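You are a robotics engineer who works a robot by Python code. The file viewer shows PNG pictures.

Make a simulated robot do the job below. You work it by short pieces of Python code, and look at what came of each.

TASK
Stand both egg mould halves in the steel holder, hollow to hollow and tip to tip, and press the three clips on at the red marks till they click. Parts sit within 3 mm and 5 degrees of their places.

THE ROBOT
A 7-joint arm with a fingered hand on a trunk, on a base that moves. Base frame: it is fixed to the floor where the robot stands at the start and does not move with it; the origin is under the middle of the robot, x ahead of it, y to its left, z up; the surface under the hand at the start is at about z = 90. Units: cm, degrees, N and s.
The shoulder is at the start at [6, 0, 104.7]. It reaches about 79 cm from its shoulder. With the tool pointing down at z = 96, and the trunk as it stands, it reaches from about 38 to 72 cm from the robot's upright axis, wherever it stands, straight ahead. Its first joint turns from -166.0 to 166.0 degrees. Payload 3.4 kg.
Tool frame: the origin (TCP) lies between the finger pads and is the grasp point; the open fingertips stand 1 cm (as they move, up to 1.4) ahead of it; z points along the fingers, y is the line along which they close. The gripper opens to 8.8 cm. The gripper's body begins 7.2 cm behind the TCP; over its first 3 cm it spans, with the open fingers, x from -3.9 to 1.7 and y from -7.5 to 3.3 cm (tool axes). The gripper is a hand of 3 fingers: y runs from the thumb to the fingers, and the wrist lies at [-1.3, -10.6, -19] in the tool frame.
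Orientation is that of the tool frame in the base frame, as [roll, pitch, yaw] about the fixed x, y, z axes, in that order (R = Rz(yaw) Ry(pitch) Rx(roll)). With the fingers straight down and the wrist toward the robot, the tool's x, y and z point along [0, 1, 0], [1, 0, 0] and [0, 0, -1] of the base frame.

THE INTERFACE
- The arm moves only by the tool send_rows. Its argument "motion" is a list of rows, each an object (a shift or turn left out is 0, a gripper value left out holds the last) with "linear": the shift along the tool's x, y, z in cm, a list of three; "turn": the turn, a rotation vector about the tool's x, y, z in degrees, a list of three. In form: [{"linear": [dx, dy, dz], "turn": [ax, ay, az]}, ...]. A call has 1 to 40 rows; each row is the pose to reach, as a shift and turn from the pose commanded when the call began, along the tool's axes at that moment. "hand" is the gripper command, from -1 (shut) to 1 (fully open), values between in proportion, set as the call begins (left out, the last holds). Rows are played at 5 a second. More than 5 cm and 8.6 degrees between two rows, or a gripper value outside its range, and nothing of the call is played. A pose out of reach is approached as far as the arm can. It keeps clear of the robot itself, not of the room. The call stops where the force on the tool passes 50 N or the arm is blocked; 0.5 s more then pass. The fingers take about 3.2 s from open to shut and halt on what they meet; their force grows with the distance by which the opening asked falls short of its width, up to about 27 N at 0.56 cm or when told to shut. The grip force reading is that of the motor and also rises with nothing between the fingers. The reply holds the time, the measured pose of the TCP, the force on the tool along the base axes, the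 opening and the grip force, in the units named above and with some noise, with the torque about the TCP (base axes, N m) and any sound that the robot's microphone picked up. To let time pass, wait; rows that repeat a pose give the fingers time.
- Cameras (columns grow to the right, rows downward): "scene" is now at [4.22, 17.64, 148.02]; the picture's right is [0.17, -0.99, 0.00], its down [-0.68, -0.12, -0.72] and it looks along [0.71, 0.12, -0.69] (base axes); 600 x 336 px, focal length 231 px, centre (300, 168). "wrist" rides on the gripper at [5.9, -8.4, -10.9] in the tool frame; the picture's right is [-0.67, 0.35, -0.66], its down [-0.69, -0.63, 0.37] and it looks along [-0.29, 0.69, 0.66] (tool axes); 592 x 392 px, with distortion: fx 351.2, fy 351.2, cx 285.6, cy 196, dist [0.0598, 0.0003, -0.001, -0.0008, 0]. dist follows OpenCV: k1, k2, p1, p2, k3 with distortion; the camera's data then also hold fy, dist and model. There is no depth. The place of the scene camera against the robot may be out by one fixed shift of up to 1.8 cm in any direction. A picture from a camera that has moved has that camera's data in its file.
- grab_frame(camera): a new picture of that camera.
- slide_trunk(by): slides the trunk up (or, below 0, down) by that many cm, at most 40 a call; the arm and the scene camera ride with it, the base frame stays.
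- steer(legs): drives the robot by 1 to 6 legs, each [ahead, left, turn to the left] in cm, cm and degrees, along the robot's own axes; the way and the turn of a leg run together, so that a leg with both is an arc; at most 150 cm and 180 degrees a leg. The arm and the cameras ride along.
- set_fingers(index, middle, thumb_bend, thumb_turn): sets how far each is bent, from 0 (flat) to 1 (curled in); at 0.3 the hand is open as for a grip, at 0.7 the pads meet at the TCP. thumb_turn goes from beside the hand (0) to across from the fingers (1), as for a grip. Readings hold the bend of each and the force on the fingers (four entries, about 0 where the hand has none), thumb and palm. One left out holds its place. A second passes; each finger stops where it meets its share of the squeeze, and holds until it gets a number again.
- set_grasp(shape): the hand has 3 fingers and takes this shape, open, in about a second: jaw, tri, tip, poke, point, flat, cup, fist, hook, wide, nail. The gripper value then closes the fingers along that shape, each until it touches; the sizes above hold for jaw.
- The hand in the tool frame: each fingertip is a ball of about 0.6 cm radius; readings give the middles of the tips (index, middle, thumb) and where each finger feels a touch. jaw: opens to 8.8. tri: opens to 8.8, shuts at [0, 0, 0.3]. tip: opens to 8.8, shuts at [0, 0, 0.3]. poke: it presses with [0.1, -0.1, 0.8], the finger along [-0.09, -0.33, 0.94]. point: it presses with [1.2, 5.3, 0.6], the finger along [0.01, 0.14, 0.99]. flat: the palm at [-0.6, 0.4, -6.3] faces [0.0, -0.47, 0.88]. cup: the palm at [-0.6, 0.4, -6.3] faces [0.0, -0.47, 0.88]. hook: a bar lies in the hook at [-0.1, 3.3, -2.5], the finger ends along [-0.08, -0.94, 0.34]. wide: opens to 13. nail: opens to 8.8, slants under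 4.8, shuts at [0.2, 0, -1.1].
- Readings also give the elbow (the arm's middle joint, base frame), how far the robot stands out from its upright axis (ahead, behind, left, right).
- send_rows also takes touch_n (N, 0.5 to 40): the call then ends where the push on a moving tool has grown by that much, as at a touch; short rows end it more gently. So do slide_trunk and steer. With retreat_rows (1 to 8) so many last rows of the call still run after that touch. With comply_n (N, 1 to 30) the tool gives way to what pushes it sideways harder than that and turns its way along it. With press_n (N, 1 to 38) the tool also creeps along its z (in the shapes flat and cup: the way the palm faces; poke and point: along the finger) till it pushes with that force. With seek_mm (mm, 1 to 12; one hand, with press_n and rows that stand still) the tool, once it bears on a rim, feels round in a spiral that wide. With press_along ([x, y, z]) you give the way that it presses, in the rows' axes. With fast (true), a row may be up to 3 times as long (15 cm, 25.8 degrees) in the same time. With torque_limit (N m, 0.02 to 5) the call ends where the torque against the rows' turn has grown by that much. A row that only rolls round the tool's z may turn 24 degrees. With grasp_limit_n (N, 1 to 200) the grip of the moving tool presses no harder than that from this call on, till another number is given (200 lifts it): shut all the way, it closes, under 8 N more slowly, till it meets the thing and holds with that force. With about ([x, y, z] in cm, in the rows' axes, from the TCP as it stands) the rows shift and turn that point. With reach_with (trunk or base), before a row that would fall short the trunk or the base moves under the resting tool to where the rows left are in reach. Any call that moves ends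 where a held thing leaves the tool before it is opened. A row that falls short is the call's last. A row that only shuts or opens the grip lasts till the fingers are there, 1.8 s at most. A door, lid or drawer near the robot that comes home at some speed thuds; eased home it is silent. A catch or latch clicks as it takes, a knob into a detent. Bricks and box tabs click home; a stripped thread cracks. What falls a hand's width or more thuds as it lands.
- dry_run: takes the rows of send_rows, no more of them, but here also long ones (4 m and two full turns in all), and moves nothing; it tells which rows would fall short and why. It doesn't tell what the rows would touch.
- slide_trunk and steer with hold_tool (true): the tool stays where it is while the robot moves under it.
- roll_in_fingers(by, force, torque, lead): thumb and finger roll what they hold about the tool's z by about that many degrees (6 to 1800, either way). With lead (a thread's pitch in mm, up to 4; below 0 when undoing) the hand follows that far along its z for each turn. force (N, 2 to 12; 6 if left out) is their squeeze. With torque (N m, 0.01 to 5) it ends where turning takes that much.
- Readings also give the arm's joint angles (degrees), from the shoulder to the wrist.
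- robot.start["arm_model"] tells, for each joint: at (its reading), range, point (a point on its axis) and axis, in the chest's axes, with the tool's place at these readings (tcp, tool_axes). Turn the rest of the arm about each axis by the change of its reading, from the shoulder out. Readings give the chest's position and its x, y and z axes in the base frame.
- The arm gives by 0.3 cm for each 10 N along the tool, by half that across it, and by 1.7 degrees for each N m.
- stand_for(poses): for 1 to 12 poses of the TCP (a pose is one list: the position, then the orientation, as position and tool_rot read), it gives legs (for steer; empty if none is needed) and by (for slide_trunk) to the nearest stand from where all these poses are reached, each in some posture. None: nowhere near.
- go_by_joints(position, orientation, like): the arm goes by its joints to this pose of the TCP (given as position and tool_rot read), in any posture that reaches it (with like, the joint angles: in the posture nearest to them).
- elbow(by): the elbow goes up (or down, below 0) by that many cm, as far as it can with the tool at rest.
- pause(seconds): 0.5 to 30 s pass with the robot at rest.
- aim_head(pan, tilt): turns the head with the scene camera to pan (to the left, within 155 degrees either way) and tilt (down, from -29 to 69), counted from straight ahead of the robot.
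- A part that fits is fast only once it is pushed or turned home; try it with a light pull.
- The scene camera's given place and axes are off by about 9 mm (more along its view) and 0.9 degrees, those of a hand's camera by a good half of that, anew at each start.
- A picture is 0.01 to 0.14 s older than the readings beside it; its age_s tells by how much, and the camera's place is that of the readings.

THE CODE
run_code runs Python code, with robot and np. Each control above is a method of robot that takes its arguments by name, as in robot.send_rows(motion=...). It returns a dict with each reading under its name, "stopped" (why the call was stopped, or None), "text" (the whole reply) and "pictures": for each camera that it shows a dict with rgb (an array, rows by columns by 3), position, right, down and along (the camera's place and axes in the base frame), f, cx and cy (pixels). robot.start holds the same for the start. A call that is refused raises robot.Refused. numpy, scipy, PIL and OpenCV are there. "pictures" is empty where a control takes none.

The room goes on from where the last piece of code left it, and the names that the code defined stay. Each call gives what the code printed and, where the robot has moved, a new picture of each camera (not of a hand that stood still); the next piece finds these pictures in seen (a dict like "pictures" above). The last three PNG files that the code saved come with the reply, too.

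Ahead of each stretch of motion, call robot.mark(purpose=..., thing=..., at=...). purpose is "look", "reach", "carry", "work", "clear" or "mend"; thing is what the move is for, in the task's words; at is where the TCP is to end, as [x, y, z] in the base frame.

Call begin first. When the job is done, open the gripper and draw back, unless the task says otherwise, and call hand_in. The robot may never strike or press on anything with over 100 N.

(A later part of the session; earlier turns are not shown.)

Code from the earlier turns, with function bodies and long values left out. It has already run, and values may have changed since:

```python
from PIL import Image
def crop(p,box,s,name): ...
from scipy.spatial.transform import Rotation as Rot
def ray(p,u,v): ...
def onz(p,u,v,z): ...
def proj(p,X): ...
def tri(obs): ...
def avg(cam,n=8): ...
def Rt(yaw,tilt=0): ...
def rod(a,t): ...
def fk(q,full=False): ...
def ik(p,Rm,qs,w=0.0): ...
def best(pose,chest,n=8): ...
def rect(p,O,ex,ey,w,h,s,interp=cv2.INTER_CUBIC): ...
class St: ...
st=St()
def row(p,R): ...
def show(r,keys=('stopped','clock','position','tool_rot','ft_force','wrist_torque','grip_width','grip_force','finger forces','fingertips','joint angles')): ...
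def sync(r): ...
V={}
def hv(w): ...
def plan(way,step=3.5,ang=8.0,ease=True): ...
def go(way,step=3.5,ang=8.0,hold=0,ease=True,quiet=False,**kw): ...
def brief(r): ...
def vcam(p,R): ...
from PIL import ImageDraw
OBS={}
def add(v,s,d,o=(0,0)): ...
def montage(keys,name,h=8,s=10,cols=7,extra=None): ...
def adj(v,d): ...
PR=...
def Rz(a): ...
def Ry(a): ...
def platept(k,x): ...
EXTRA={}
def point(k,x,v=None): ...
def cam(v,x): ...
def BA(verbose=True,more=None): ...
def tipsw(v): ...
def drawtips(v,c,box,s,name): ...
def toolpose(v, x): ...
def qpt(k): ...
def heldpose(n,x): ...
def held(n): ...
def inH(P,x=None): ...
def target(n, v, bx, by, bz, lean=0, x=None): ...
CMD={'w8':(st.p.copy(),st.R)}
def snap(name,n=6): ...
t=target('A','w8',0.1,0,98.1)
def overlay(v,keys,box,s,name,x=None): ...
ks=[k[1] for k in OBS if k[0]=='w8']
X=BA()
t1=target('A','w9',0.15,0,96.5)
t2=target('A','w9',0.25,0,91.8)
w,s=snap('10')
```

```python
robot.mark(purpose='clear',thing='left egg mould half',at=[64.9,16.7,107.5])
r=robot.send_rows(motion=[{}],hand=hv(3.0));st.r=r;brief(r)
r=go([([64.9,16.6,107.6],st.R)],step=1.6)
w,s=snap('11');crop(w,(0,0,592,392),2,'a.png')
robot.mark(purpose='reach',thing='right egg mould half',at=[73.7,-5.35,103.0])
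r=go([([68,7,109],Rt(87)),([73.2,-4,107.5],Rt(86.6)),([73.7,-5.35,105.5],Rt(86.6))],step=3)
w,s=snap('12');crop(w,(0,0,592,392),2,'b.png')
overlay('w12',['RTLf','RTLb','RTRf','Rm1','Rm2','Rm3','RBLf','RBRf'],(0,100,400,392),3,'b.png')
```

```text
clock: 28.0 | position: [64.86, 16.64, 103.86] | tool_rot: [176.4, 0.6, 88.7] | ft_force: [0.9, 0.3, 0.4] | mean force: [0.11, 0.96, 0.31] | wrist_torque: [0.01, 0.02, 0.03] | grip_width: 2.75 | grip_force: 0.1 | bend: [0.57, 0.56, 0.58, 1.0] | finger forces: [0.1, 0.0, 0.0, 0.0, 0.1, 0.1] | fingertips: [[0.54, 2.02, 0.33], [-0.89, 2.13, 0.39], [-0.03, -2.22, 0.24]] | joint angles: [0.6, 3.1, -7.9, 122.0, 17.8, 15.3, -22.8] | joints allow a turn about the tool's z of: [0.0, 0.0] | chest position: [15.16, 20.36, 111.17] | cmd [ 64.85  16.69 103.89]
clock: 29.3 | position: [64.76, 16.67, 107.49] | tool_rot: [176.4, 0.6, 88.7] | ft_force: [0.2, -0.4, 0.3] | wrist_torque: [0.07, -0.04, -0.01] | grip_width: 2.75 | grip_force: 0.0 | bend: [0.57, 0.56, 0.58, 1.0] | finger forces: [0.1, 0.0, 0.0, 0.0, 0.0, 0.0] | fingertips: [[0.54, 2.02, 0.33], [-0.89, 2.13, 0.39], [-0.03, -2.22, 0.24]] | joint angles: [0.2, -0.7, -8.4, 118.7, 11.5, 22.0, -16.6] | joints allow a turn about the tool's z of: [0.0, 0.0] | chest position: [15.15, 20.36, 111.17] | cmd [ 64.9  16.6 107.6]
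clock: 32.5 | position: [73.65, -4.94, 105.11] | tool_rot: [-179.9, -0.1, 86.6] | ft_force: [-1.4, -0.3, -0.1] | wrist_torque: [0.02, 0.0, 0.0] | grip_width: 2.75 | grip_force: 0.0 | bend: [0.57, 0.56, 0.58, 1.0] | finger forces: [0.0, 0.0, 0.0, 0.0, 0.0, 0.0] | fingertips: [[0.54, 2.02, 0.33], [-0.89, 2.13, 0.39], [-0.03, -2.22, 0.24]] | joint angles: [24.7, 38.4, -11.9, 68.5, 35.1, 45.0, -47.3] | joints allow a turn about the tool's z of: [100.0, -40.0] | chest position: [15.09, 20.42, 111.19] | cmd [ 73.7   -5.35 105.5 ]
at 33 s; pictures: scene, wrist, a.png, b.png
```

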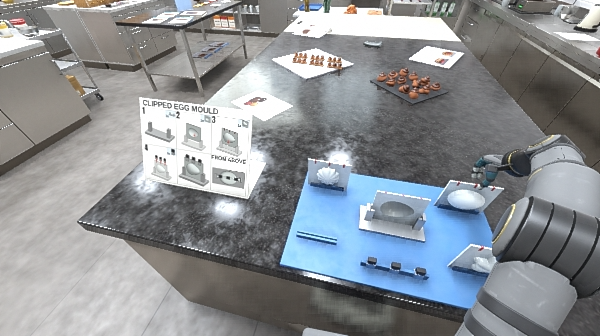

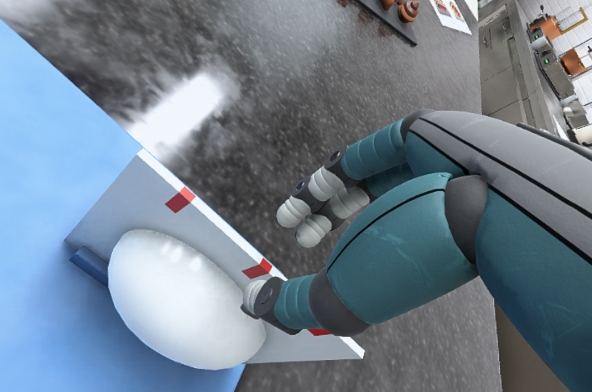

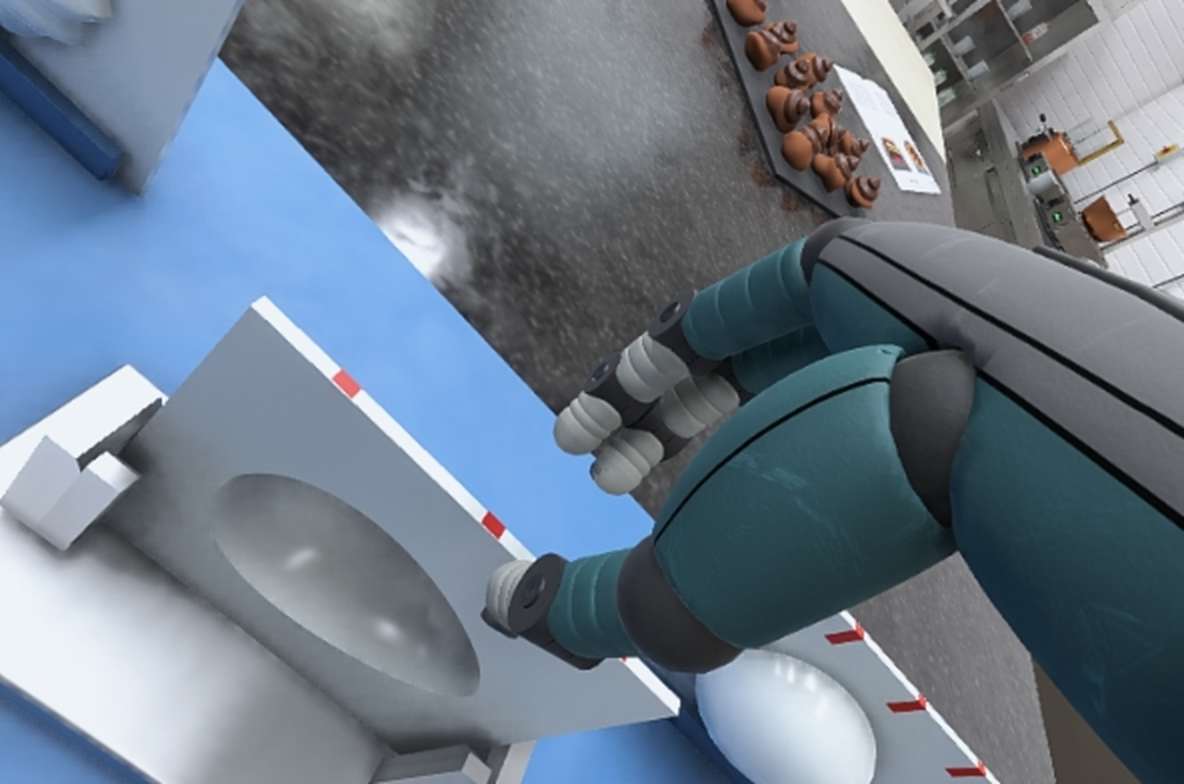

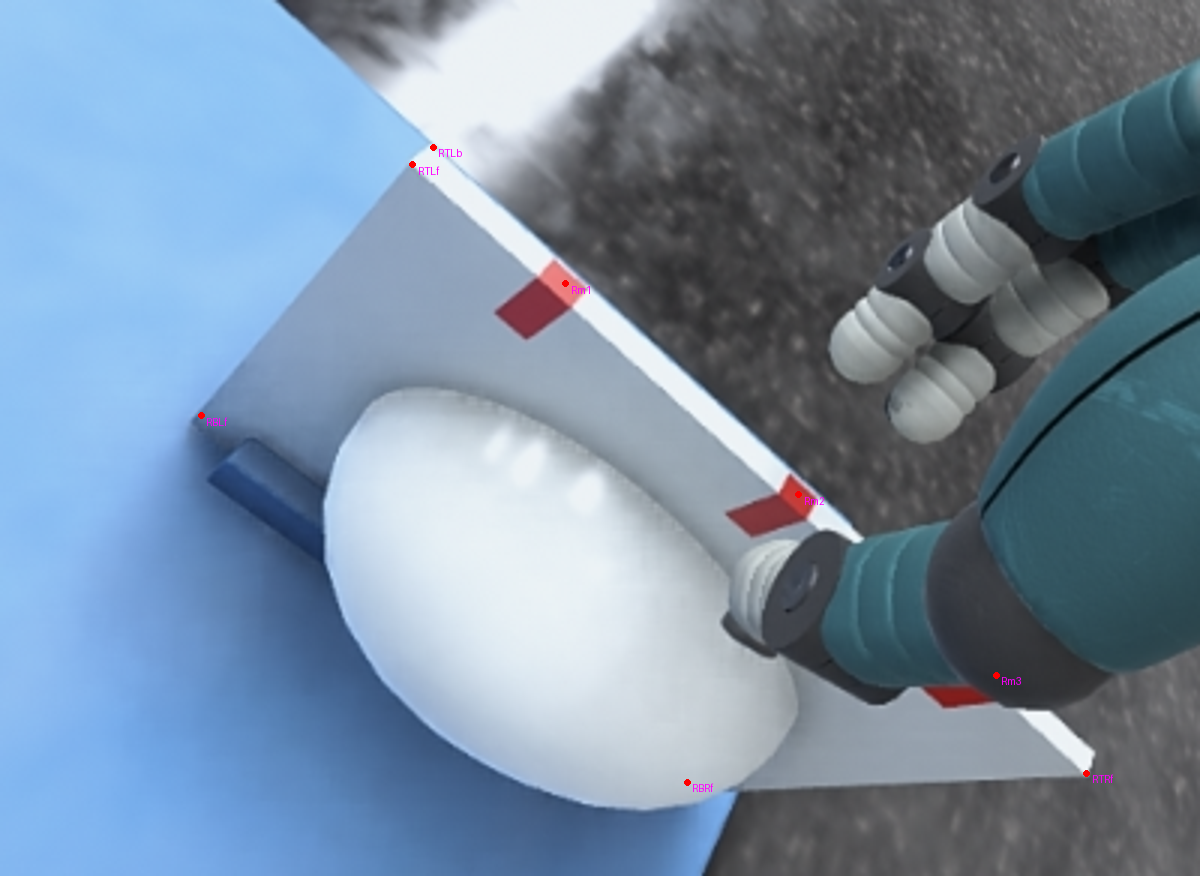

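```python
add('w12',3,{'RTLf':(410,165),'Rm1':(564,284),'Rm2':(798,496),'RTRf':(1089,776),'RBLf':(193,422)},(0,100))
add('w11',2,{'FTLf':(251,305),'FTLb':(264,295),'Fm1':(346,383),'Fm2':(493,524),'FTRf':(677,715),'hBL':(128,364),'pLfo':(46,435),'pLfi':(76,459),'pLbi':(160,398),'qLf2':(139,478),'pLfib':(63,551),'qRf1':(467,746),'Rm1':(859,632),'Rm2':(922,703),'Rm3':(982,770)})
add('w10',2,{'hBL':(167,320),'pLfo':(93,379),'pLfi':(127,406),'pLbi':(215,344),'qLf2':(196,432),'pLfib':(103,520),'pLfob':(33,465),'qRf1':(547,738),'Rm1':(955,620),'Rm2':(1020,697),'Rm3':(1083,772),'RTLf':(918,578)})
PR.update(Fx=(64.9,1),Fy=(16.8,1),Fa=(-3.4,2),Fl=(0,4))
def stand(n):
    def mk(k): return lambda x,v: np.array([x[n+'x'],x[n+'y'],x['hz']+x['H']+x.get(n+'z',0)])+Rz(x[n+'a'])@Ry(x[n+'l'])@(platept(k,x)-[0,0,x['H']])
    for k in['m1','m2','m3']+[a+b+c for a in'TB' for b in'LR' for c in'fb']: EXTRA[n+k]=mk(k)
stand('F')
X=BA()
for k in('FTLf','FTRf'): print(k,inH(point(k,X)))
c=cam('w11',X);print('bottom line',[inH(onz(c,u/2,v/2,X['hz'])) for u,v in((110,527),(250,637),(380,742))])
montage([k for k in OBS if k[0] in('w10','w11')],'c.png')
p,R=toolpose('w12',X);goal=point('Rm2',X)+[-0.1,0,-0.55];print(p,goal)
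r=go([(st.p+goal-p,Rt(90+X['Ra']))],step=1.0)
r=robot.send_rows(motion=[{}]*3,hand=-1,grasp_limit_n=20);st.r=r;brief(r)
w,s=snap('13');crop(w,(0,0,592,392),2,'a.png')
```

```text
zm=90.90±0.12, W=14.06±0.05, H=12.63±0.05, T=0.39±0.01, ms=4.61±0.02, Lx=55.35±0.05, Ly=39.04±0.06, La=-3.44±0.19, Ll=-1.87±0.15, Rx=73.72±0.09, Ry=-5.33±0.08, Ra=-3.63±0.19, Rl=-1.91±0.21, Hx=64.62±0.05, Hy=16.82±0.04, Ha=-3.48±0.14, ha=9.46±0.03, hb=4.39±0.02, hz=92.18±0.12, po=8.24±0.03, pw=1.30±0.01, pz=97.62±0.11, pi=7.40±0.02, pii=6.14±0.02, sx=75.77±0.08, sy=30.70±0.06, mx=46.49±0.11, my=47.97±0.12, wt0=-0.19±0.06, wr0=-0.16±0.12, st0=0.54±0.67, sr0=0.11±0.48, wt1=0.25±0.05, wr1=-0.25±0.10, st1=-0.15±0.61, sr1=-0.03±0.49, wt2=0.05±0.07, wr2=0.17±0.11, st2=1.16±0.38, sr2=0.21±0.26, sw=0.43±0.01, sc=0.72±0.01, cz=97.18±0.11, se=7.13±0.03, Ap0=0.03±0.04, Aq0=3.36±0.14, Ap1=0.26±0.05, Aq1=0.45±0.09, Ap2=-1.04±0.09, Aq2=2.33±0.17, Bp0=0.03±0.04, Bq0=1.65±0.16, Bp1=0.21±0.05, Bq1=0.17±0.12, Bp2=-1.04±0.09, Bq2=0.18±0.19, Fx=65.00±0.05, Fy=16.78±0.04, Fa=-3.47±0.21, Fl=-1.02±3.49
s0 [ 0.01 -0.01 -0.01  0.02 -0.01 -0.01]; w0 [ 0.07 -0.06 -0.   -0.08 -0.06 -0.08]; w10 [-0.02 -0.11 -0.01 -0.    0.02  0.1 ]; w11 [-0.1   0.01 -0.01 -0.05  0.04  0.08]; w12 [ 0.02  0.02 -0.02  0.04 -0.02 -0.07]; w2 [ 0.01  0.05  0.03  0.   -0.02  0.05]; w3 [ 0.    0.05  0.07  0.06 -0.09  0.01]; w4 [-0.   -0.01  0.04 -0.06 -0.01 -0.06]; w5 [ 0.02 -0.01 -0.03  0.01  0.02  0.06]; w7 [-0. -0. -0. -0.  0.  0.]; w8 [-0.01  0.03 -0.06  0.05  0.1  -0.14]; w9 [ 0.03 -0.03 -0.01 -0.01 -0.   -0.06]; rms 0.5958202770024497 [(('w3', 'LTRb'), [-2.2, -0.3]), (('w0', 'hFR'), [2.1, -0.4]), (('w7', 'Bm3'), [-0.3, 2.2]), (('w10', 'RTLf'), [1.4, 3.1])]
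FTLf [  0.18   7.02 104.81]
FTRf [  0.18  -7.04 104.81]
bottom line [array([-0.02,  5.81, 92.18]), array([-0.04,  0.25, 92.18]), array([-0.05, -5.75, 92.18])]
[ 73.74  -5.16 105.04] [ 73.62  -5.33 102.99]
clock: 33.8 | position: [73.53, -5.25, 103.02] | tool_rot: [-179.8, -0.2, 86.6] | ft_force: [-0.3, -0.5, 0.0] | wrist_torque: [-0.01, 0.0, 0.02] | grip_width: 2.75 | grip_force: 0.0 | bend: [0.57, 0.56, 0.58, 1.0] | finger forces: [0.0, 0.0, 0.1, 0.0, 0.0, 0.0] | fingertips: [[0.54, 2.02, 0.33], [-0.89, 2.13, 0.39], [-0.03, -2.22, 0.24]] | joint angles: [25.6, 39.2, -10.7, 70.9, 36.2, 42.2, -49.6] | joints allow a turn about the tool's z of: [100.0, -40.0] | chest position: [15.09, 20.41, 111.19] | cmd [ 73.58  -5.52 103.45]
clock: 35.9 | position: [73.58, -5.16, 103.09] | tool_rot: [-179.9, -0.1, 86.6] | ft_force: [2.9, -0.4, 0.3] | mean force: [1.43, 0.01, 0.21] | wrist_torque: [0.01, -0.02, 0.05] | grip_width: 0.01 | grip_force: 20.1 | bend: [0.7, 0.7, 0.7, 1.0] | finger forces: [12.5, 7.7, 0.1, 0.1, 17.6, 0.0] | fingertips: [[0.47, 0.54, 0.42], [-0.97, 0.54, 0.32], [-0.05, -0.64, 0.27]] | touch: [[0.55, 0.2, 0.43], [-0.92, 0.17, 0.39], [0.0, -0.22, 0.21]] | joint angles: [25.6, 39.2, -10.7, 70.9, 36.3, 42.1, -49.6] | joints allow a turn about the tool's z of: [100.0, -40.0] | chest position: [15.13, 20.41, 111.19] | cmd [ 73.58  -5.52 103.45]
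at 36 s; pictures: scene, wrist, c.png, a.png
```

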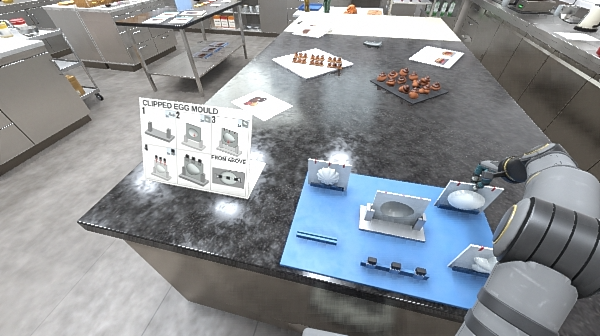

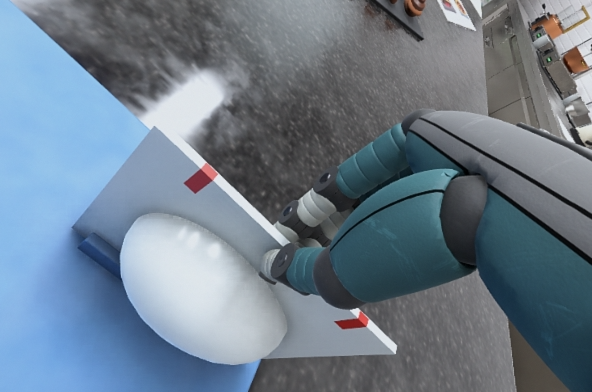

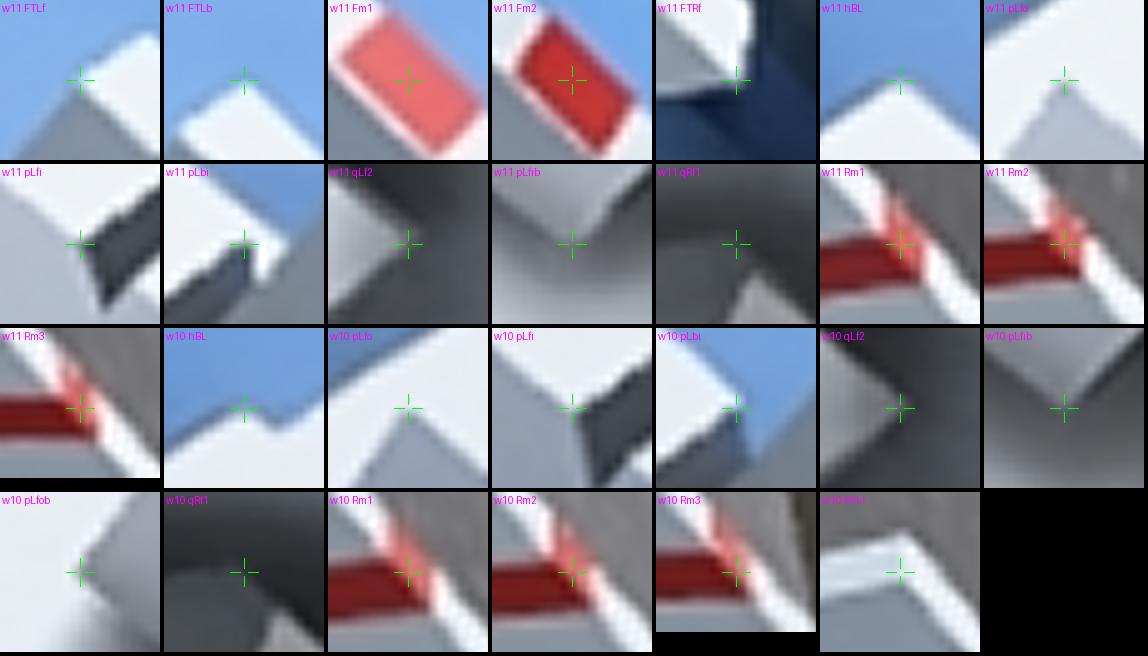

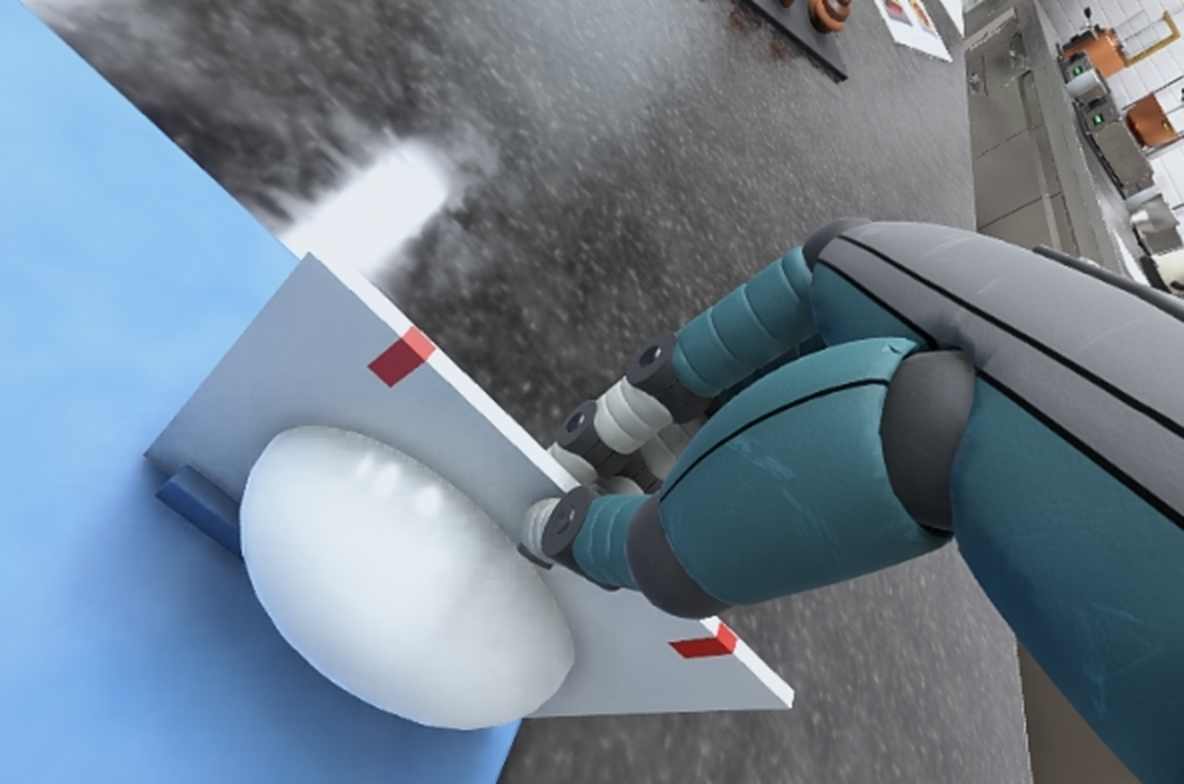

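```python
adj('w10',dict(RTLf=(.7,.9),Rm1=(0,-.9),Rm2=(0,-.8),Rm3=(-.3,-1.1),qRf1=(-.8,-.3)));adj('w11',dict(Rm1=(.2,-.6),Rm2=(.2,-.7),Rm3=(-.2,-1.1),qRf1=(-.6,-.3)))
st.p=st.p+np.array([0.0,0.2,-0.4])  # bookkeeping only: bring the tracked command in line with the readings
robot.mark(purpose='carry',thing='right egg mould half',at=[64.3,16.8,105.8])
r=go([(st.p+[0,0,3.3],st.R)],step=1.3)
if not r['stopped'] and r['finger forces'][4]>10:
    r=go([([69,-4.5,111],st.R),([61.8,2,112],st.R),([62.7,16.9,111.3],st.R)],step=2.6,hold=3)
w,s=snap('14');crop(w,(0,0,592,392),2,'a.png')
```

```text
clock: 37.4 | position: [73.42, -5.27, 106.64] | tool_rot: [-179.8, -0.1, 86.6] | ft_force: [-0.3, 0.2, -0.8] | wrist_torque: [0.01, 0.01, 0.01] | grip_width: 0.01 | grip_force: 20.2 | bend: [0.7, 0.7, 0.7, 1.0] | finger forces: [12.0, 6.9, 0.0, 0.0, 19.0, 0.0] | fingertips: [[0.62, 0.43, 0.43], [-1.03, 0.52, 0.37], [-0.05, -0.64, 0.27]] | touch: [[0.64, 0.17, 0.27], [-1.03, 0.07, 0.34], [0.04, -0.31, 0.27]] | joint angles: [25.0, 37.7, -12.1, 67.0, 34.2, 47.2, -46.2] | joints allow a turn about the tool's z of: [90.0, -40.0] | chest position: [15.1, 20.41, 111.19] | cmd [ 73.58  -5.32 106.35]
clock: 41.6 | position: [62.41, 16.75, 111.35] | tool_rot: [-179.9, -0.1, 86.6] | ft_force: [1.0, 0.6, -0.7] | mean force: [0.02, 0.16, -0.68] | wrist_torque: [-0.01, -0.04, -0.01] | grip_width: 0.01 | grip_force: 19.9 | bend: [0.7, 0.7, 0.69, 1.0] | finger forces: [13.7, 6.0, 0.0, 0.0, 19.6, 0.0] | fingertips: [[0.43, 0.52, 0.47], [-0.92, 0.36, 0.32], [0.12, -0.56, 0.27]] | touch: [[0.36, 0.22, 0.23], [-0.78, 0.07, 0.33], [0.1, -0.33, 0.19]] | joint angles: [10.6, -6.2, 2.3, 115.4, 5.7, 34.1, -8.3] | joints allow a turn about the tool's z of: [140.0, -130.0] | chest position: [15.06, 20.46, 111.19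] | cmd [ 62.7  16.9 111.3]
at 42 s; pictures: scene, wrist, a.png
```

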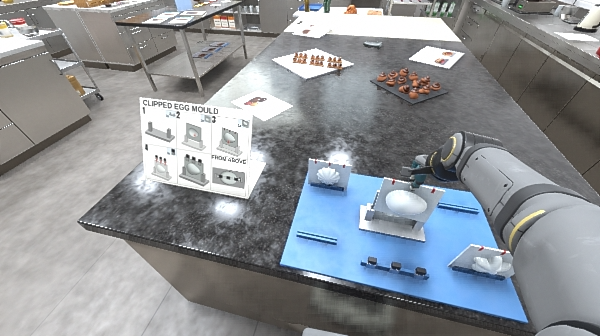

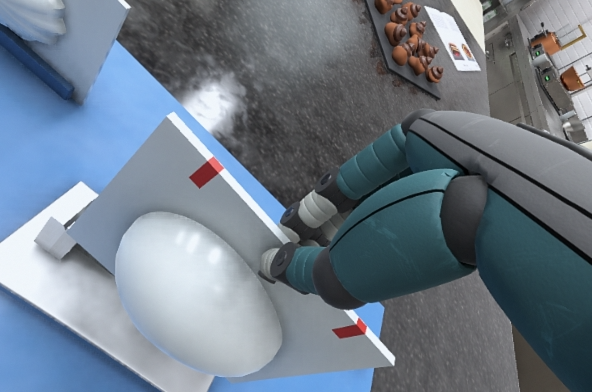

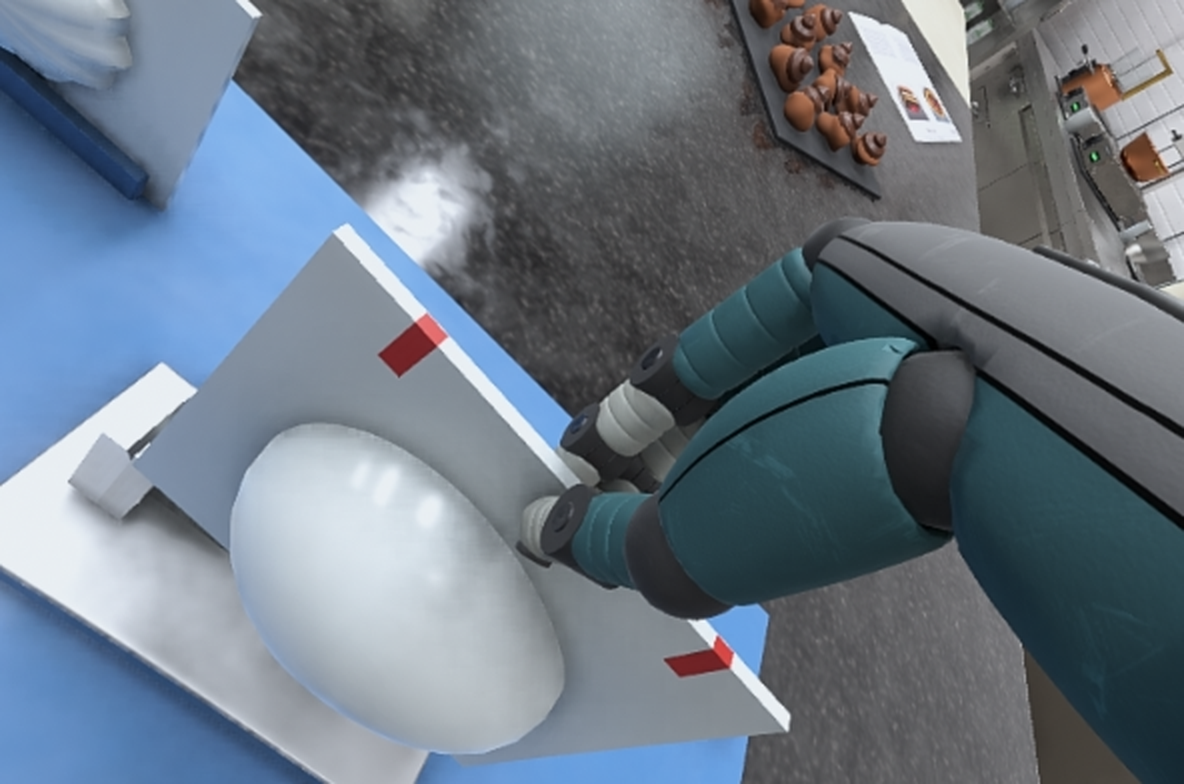

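```python
add('w14',2,{'CTLf':(334,231),'CTLb':(347,223),'CTRf':(788,731),'Cm1':(431,329),'Cm3':(724,652),'CBLf':(130,461),'CBRf':(467,767),'hBL':(162,362),'pLfo':(103,432),'pLfob':(68,480),'pLfib':(120,520),'sTRf':(254,18)})
montage([k for k in OBS if k[0]=='w14'],'c.png')
crop(V['w14'],(25,170,125,275),10,'a.png');crop(V['w14'],(190,350,280,392),10,'b.png')
```

```text
at 42 s; pictures: c.png, a.png, b.png
```

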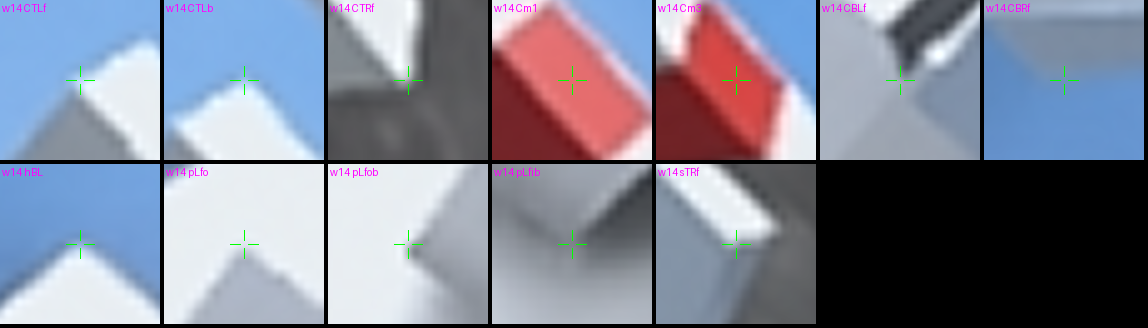

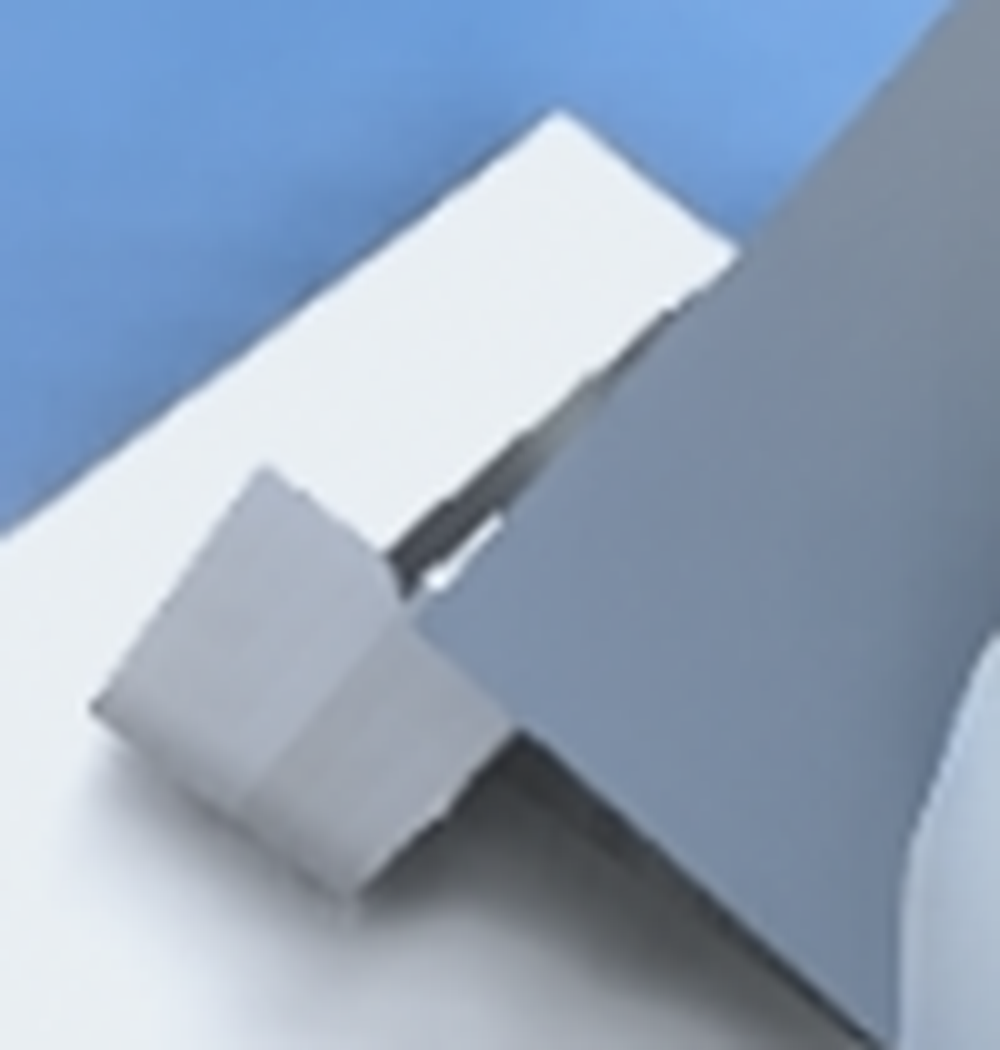

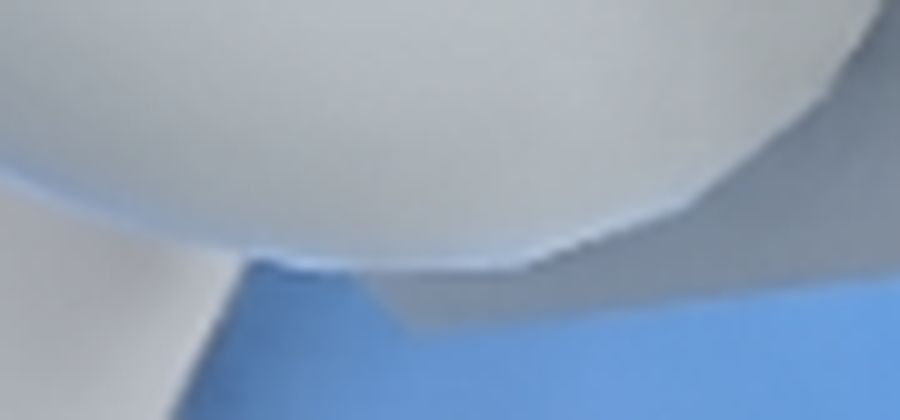

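```python
add('w14',10,{'CBLf':(408,622),'pLfi':(385,555),'qLf4':(405,602),'pLfob':(88,708),'pLfib':(348,903),'pLfo':(265,463)},(25,170))
add('w14',10,{'CBRf':(413,335)},(190,350))
adj('w14',dict(CTLf=(-.3,.5),CTRf=(.1,.7)))
held('C')
X=BA(False)
print({k:round(v,2) for k,v in X.items() if k[0]=='C' or k.startswith('w14')})
for k in('CTLb','CTRb','CBLb','CBRb'): print(k,inH(point(k,X,'w14')))
t=target('C','w14',-0.55,0,98.3);print(t[0],t[1].as_euler('xyz',degrees=True))
```

```text
{'Cp0': np.float64(0.02), 'Cq0': np.float64(2.27), 'Cp1': np.float64(0.03), 'Cq1': np.float64(-0.23), 'Cp2': np.float64(-0.53), 'Cq2': np.float64(5.32), 'w14_0': np.float64(0.08), 'w14_1': np.float64(0.07), 'w14_2': np.float64(-0.04), 'w14_3': np.float64(0.04), 'w14_4': np.float64(-0.02), 'w14_5': np.float64(-0.01)}
CTLb [ -1.27   6.85 111.96]
CTRb [ -2.56  -7.14 112.01]
CBLb [-1.81  6.85 99.35]
CBRb [-3.1  -7.14 99.41]
[ 64.3   16.93 110.22] [177.55  -0.    91.65]
at 42 s; pictures: none, as the robot has not moved
```

```python
t=target('C','w14',-0.5,0,98.3)
r=go([t],step=0.7,ang=1.5,hold=3)
w,s=snap('15')
ks=[k[1] for k in OBS if k[0]=='w14']
overlay('w15',ks,(0,0,420,392),3,'a.png')
overlay('w15',ks+['qLf2','qLf3','pLbi'],(0,185,105,290),10,'b.png');overlay('w15',ks+['qRf1','qRf2','qRf3','pRfib'],(165,335,265,392),11,'c.png')
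```

```text
clock: 43.3 | position: [64.22, 16.63, 110.42] | tool_rot: [177.4, -0.1, 91.8] | ft_force: [-0.7, 0.2, -1.6] | mean force: [-0.13, 0.07, -1.0] | wrist_torque: [0.0, -0.01, 0.01] | grip_width: 0.01 | grip_force: 19.9 | bend: [0.7, 0.7, 0.7, 1.0] | finger forces: [14.0, 6.0, 0.1, 0.0, 20.0, 0.0] | fingertips: [[0.43, 0.52, 0.47], [-0.86, 0.32, 0.4], [-0.03, -0.58, 0.24]] | touch: [[0.5, 0.18, 0.3], [-0.89, 0.11, 0.32], [-0.04, -0.29, 0.27]] | joint angles: [9.6, -2.9, -0.1, 114.9, 14.8, 29.9, -21.6] | joints allow a turn about the tool's z of: [0.0, -130.0] | chest position: [15.06, 20.46, 111.19] | cmd [ 64.35  16.93 110.22]
at 43 s; pictures: scene, wrist, a.png, b.png, c.png
```

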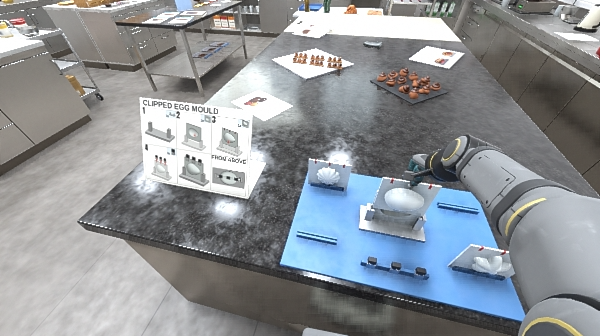

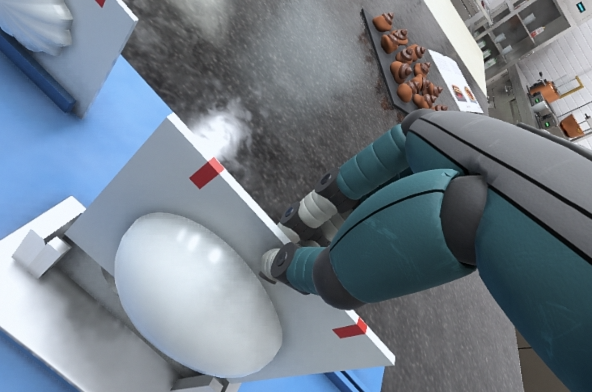

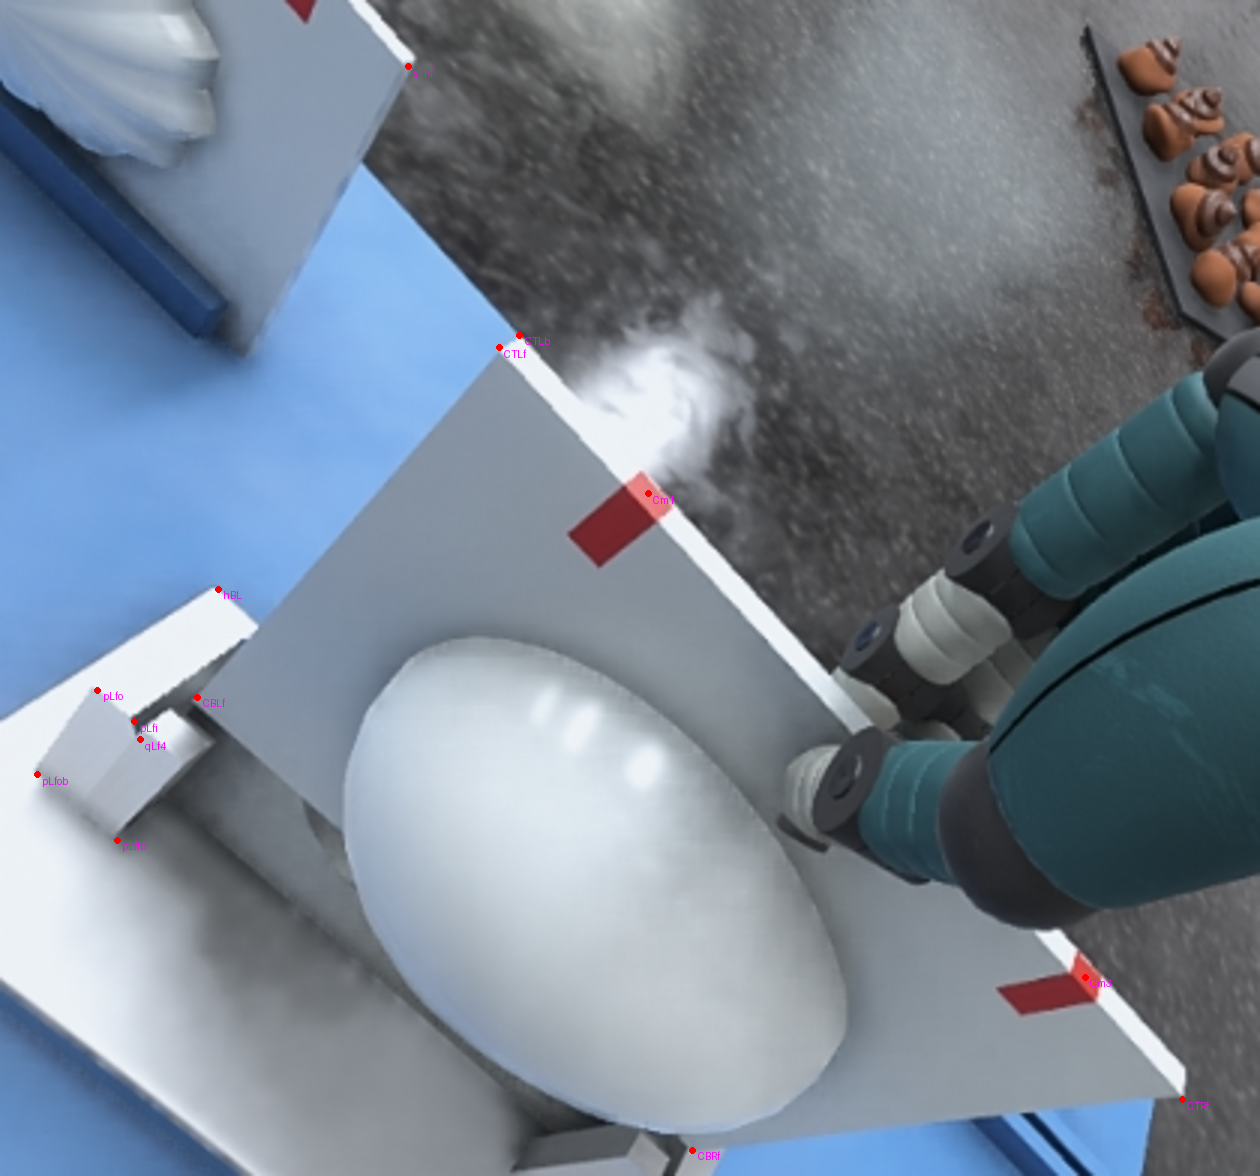

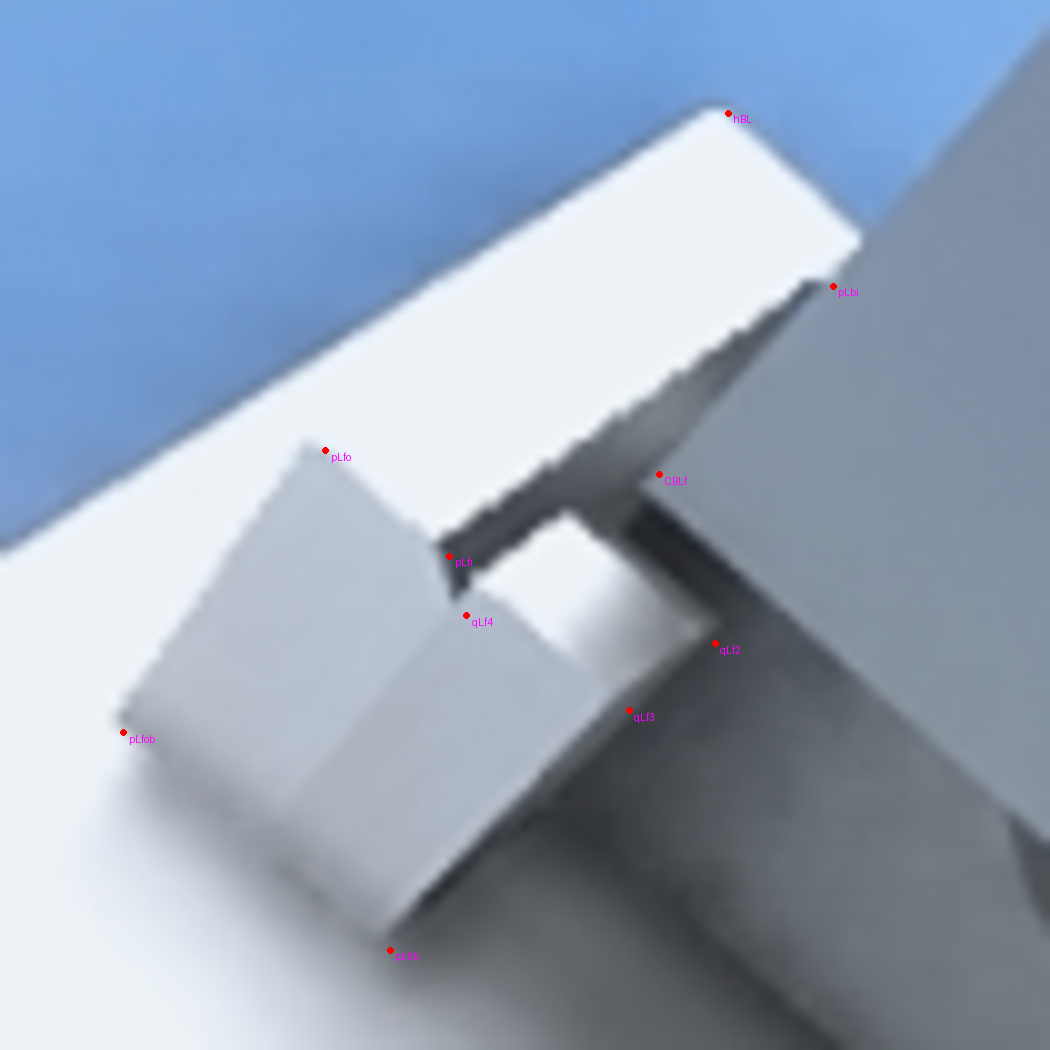

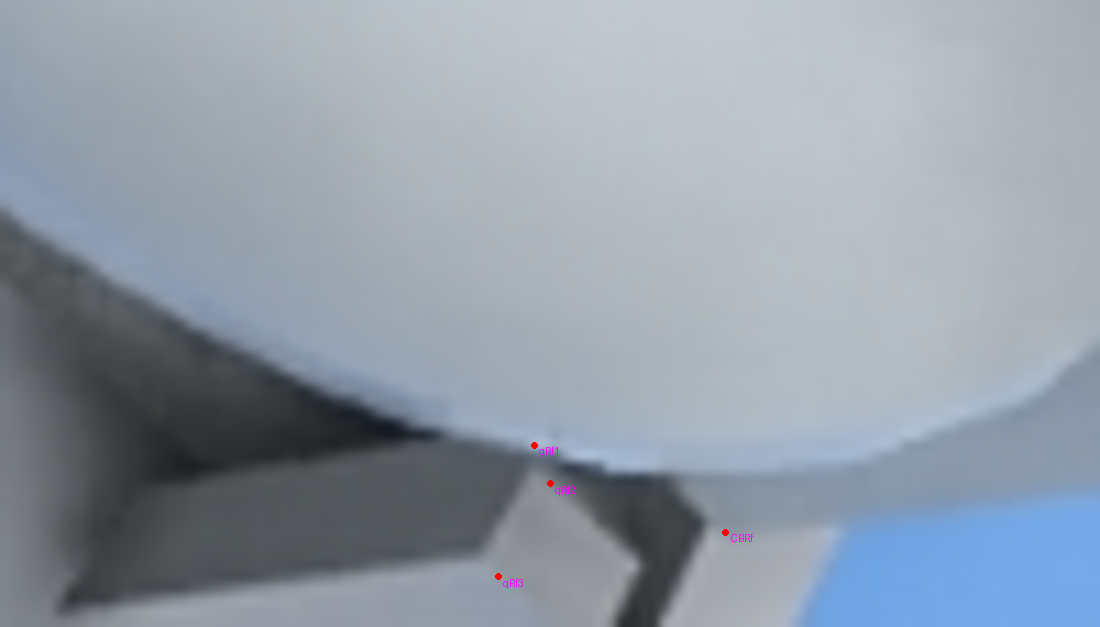

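```python
add('w15',10,{'hBL':(716,100),'pLfo':(310,438),'pLfi':(435,543),'qLf4':(455,603),'pLfob':(113,718),'pLfib':(380,942),'qLf2':(712,630),'DBLf':(640,487)},(0,185))
add('w15',11,{'qRf2':(535,467),'qRf3':(482,555),'pRfib':(55,612),'DBRf':(718,538)},(165,335))
add('w15',3,{'DTLf':(501,347),'DTLb':(520,335),'DTRf':(1182,1097),'Dm1':(648,494),'Dm3':(1086,978),'sTRf':(406,66)})
held('D')
X=BA(False)
print({k:round(float(v),2) for k,v in X.items() if k[0] in'DH' or k.startswith('w15')})
for k in('DTLb','DTRb','DBLb','DBRb'): print(k,inH(point(k,X,'w15')))
montage([k for k in OBS if k[0]=='w15'],'c.png')
```

```text
{'H': 12.62, 'Hx': 64.63, 'Hy': 16.82, 'Ha': -3.46, 'Dp0': 0.01, 'Dq0': 2.7, 'Dp1': 0.03, 'Dq1': -0.07, 'Dp2': -0.54, 'Dq2': 5.11, 'w15_0': -0.04, 'w15_1': -0.05, 'w15_2': 0.06, 'w15_3': -0.07, 'w15_4': -0.0, 'w15_5': -0.03}
DTLb [ -0.21   6.95 110.97]
DTRb [ -0.19  -7.1  110.96]
DBLb [-0.25  6.96 98.35]
DBRb [-0.22 -7.09 98.34]
at 43 s; pictures: c.png
```

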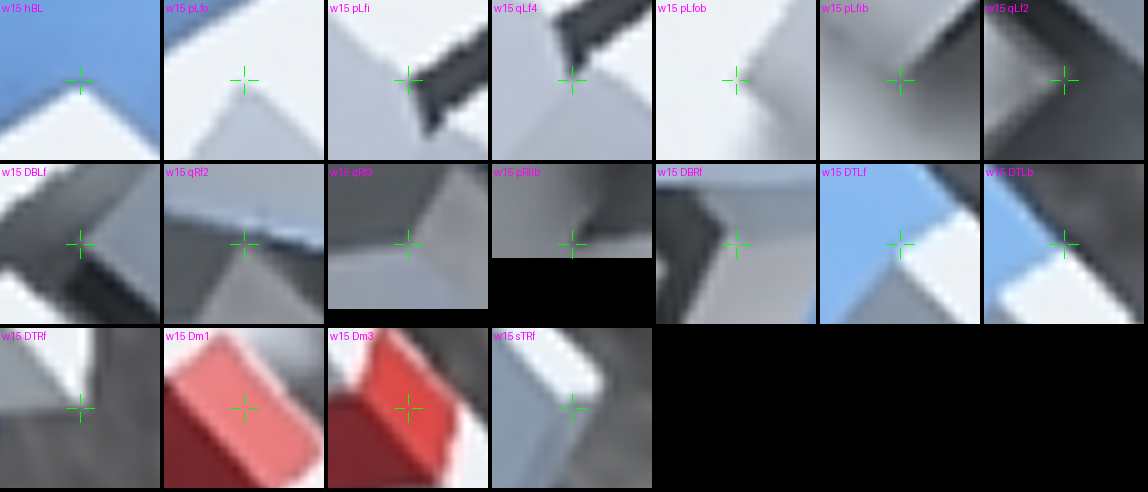

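```python
t1=target('D','w15',-0.25,0.02,97.6);t2=target('D','w15',-0.3,0.04,93.55)
r=go([t1,t2],step=0.4,ang=2,touch_n=5)
w,s=snap('16');crop(w,(0,0,592,392),2,'a.png')
for k in('DTLb','DTRb','DBLb','DBRb'): print(k,inH(point(k,X,'w16')))
```

```text
clock: 46.6 | position: [64.41, 16.91, 105.8] | tool_rot: [177.3, -0.1, 91.7] | ft_force: [0.4, 0.0, 3.7] | wrist_torque: [-0.05, -0.02, -0.04] | grip_width: 0.01 | grip_force: 20.3 | bend: [0.7, 0.71, 0.69, 1.0] | finger forces: [15.6, 9.8, 0.0, 0.0, 20.5, 0.1] | fingertips: [[0.43, 0.52, 0.47], [-1.03, 0.38, 0.4], [-0.03, -0.58, 0.24]] | touch: [[0.41, 0.18, 0.38], [-0.87, 0.14, 0.64], [0.02, -0.3, 0.22]] | joint angles: [9.3, 0.8, -0.1, 119.8, 19.7, 21.4, -26.9] | joints allow a turn about the tool's z of: [0.0, 0.0] | chest position: [15.14, 20.57, 111.19] | cmd [ 64.45  17.03 105.43]
DTLb [ -0.13   7.13 106.46]
DTRb [ -0.12  -6.92 106.45]
DBLb [-0.15  7.13 93.84]
DBRb [-0.14 -6.91 93.83]
at 47 s; pictures: scene, wrist, a.png
```

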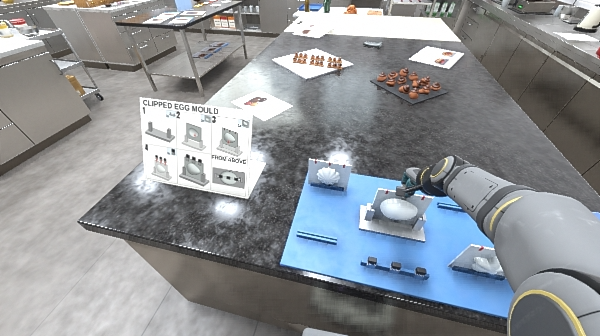

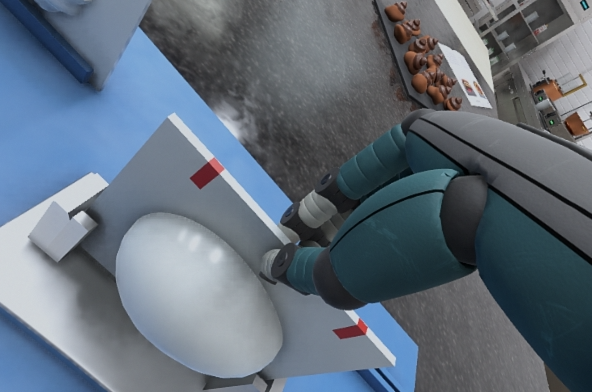

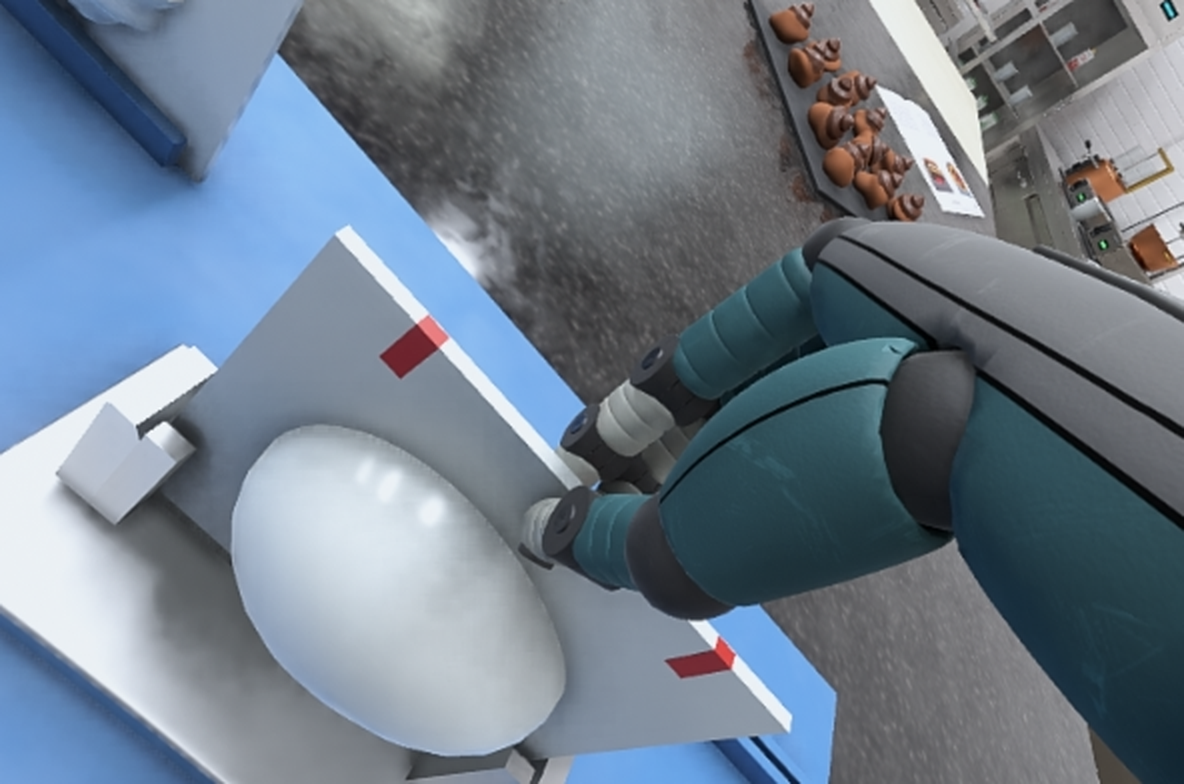

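```python
robot.mark(purpose='clear',thing='right egg mould half',at=[64.3,16.9,108.5])
r=go([(st.p+[0,0,0.25],st.R)],hand=hv(3.0),hold=5)
w,s=snap('17');crop(w,(0,0,592,392),2,'a.png')
r=go([(st.p+[-0.3,0,2.5],st.R)],step=1.5)
w,s=snap('18');crop(w,(0,0,592,392),2,'b.png')
```

```text
clock: 48.1 | position: [64.31, 16.8, 105.85] | tool_rot: [177.5, -0.1, 91.7] | ft_force: [-0.1, -1.1, 0.3] | mean force: [-0.06, 0.14, 0.6] | wrist_torque: [0.02, -0.03, 0.01] | grip_width: 2.96 | grip_force: 0.1 | bend: [0.56, 0.56, 0.57, 1.0] | finger forces: [0.0, 0.1, 0.0, 0.0, 0.1, 0.1] | fingertips: [[0.55, 2.11, 0.36], [-0.97, 2.11, 0.37], [-0.05, -2.15, 0.19]] | joint angles: [9.3, 0.6, -0.2, 119.9, 19.6, 21.6, -26.9] | joints allow a turn about the tool's z of: [0.0, 0.0] | chest position: [15.16, 20.56, 111.18] | cmd [ 64.45  17.03 105.68]
clock: 49.2 | position: [64.0, 16.83, 108.45] | tool_rot: [177.5, -0.1, 91.7] | ft_force: [0.0, 0.7, 0.5] | wrist_torque: [0.02, -0.01, 0.02] | grip_width: 2.99 | grip_force: 0.0 | bend: [0.56, 0.56, 0.57, 1.0] | finger forces: [0.0, 0.0, 0.0, 0.0, 0.0, 0.0] | fingertips: [[0.55, 2.11, 0.36], [-0.97, 2.11, 0.37], [-0.05, -2.15, 0.19]] | joint angles: [9.4, -2.0, -0.3, 117.8, 16.7, 26.2, -23.8] | joints allow a turn about the tool's z of: [0.0, -140.0] | chest position: [15.16, 20.56, 111.18] | cmd [ 64.15  17.03 108.18]
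at 49 s; pictures: scene, wrist, a.png, b.png
```

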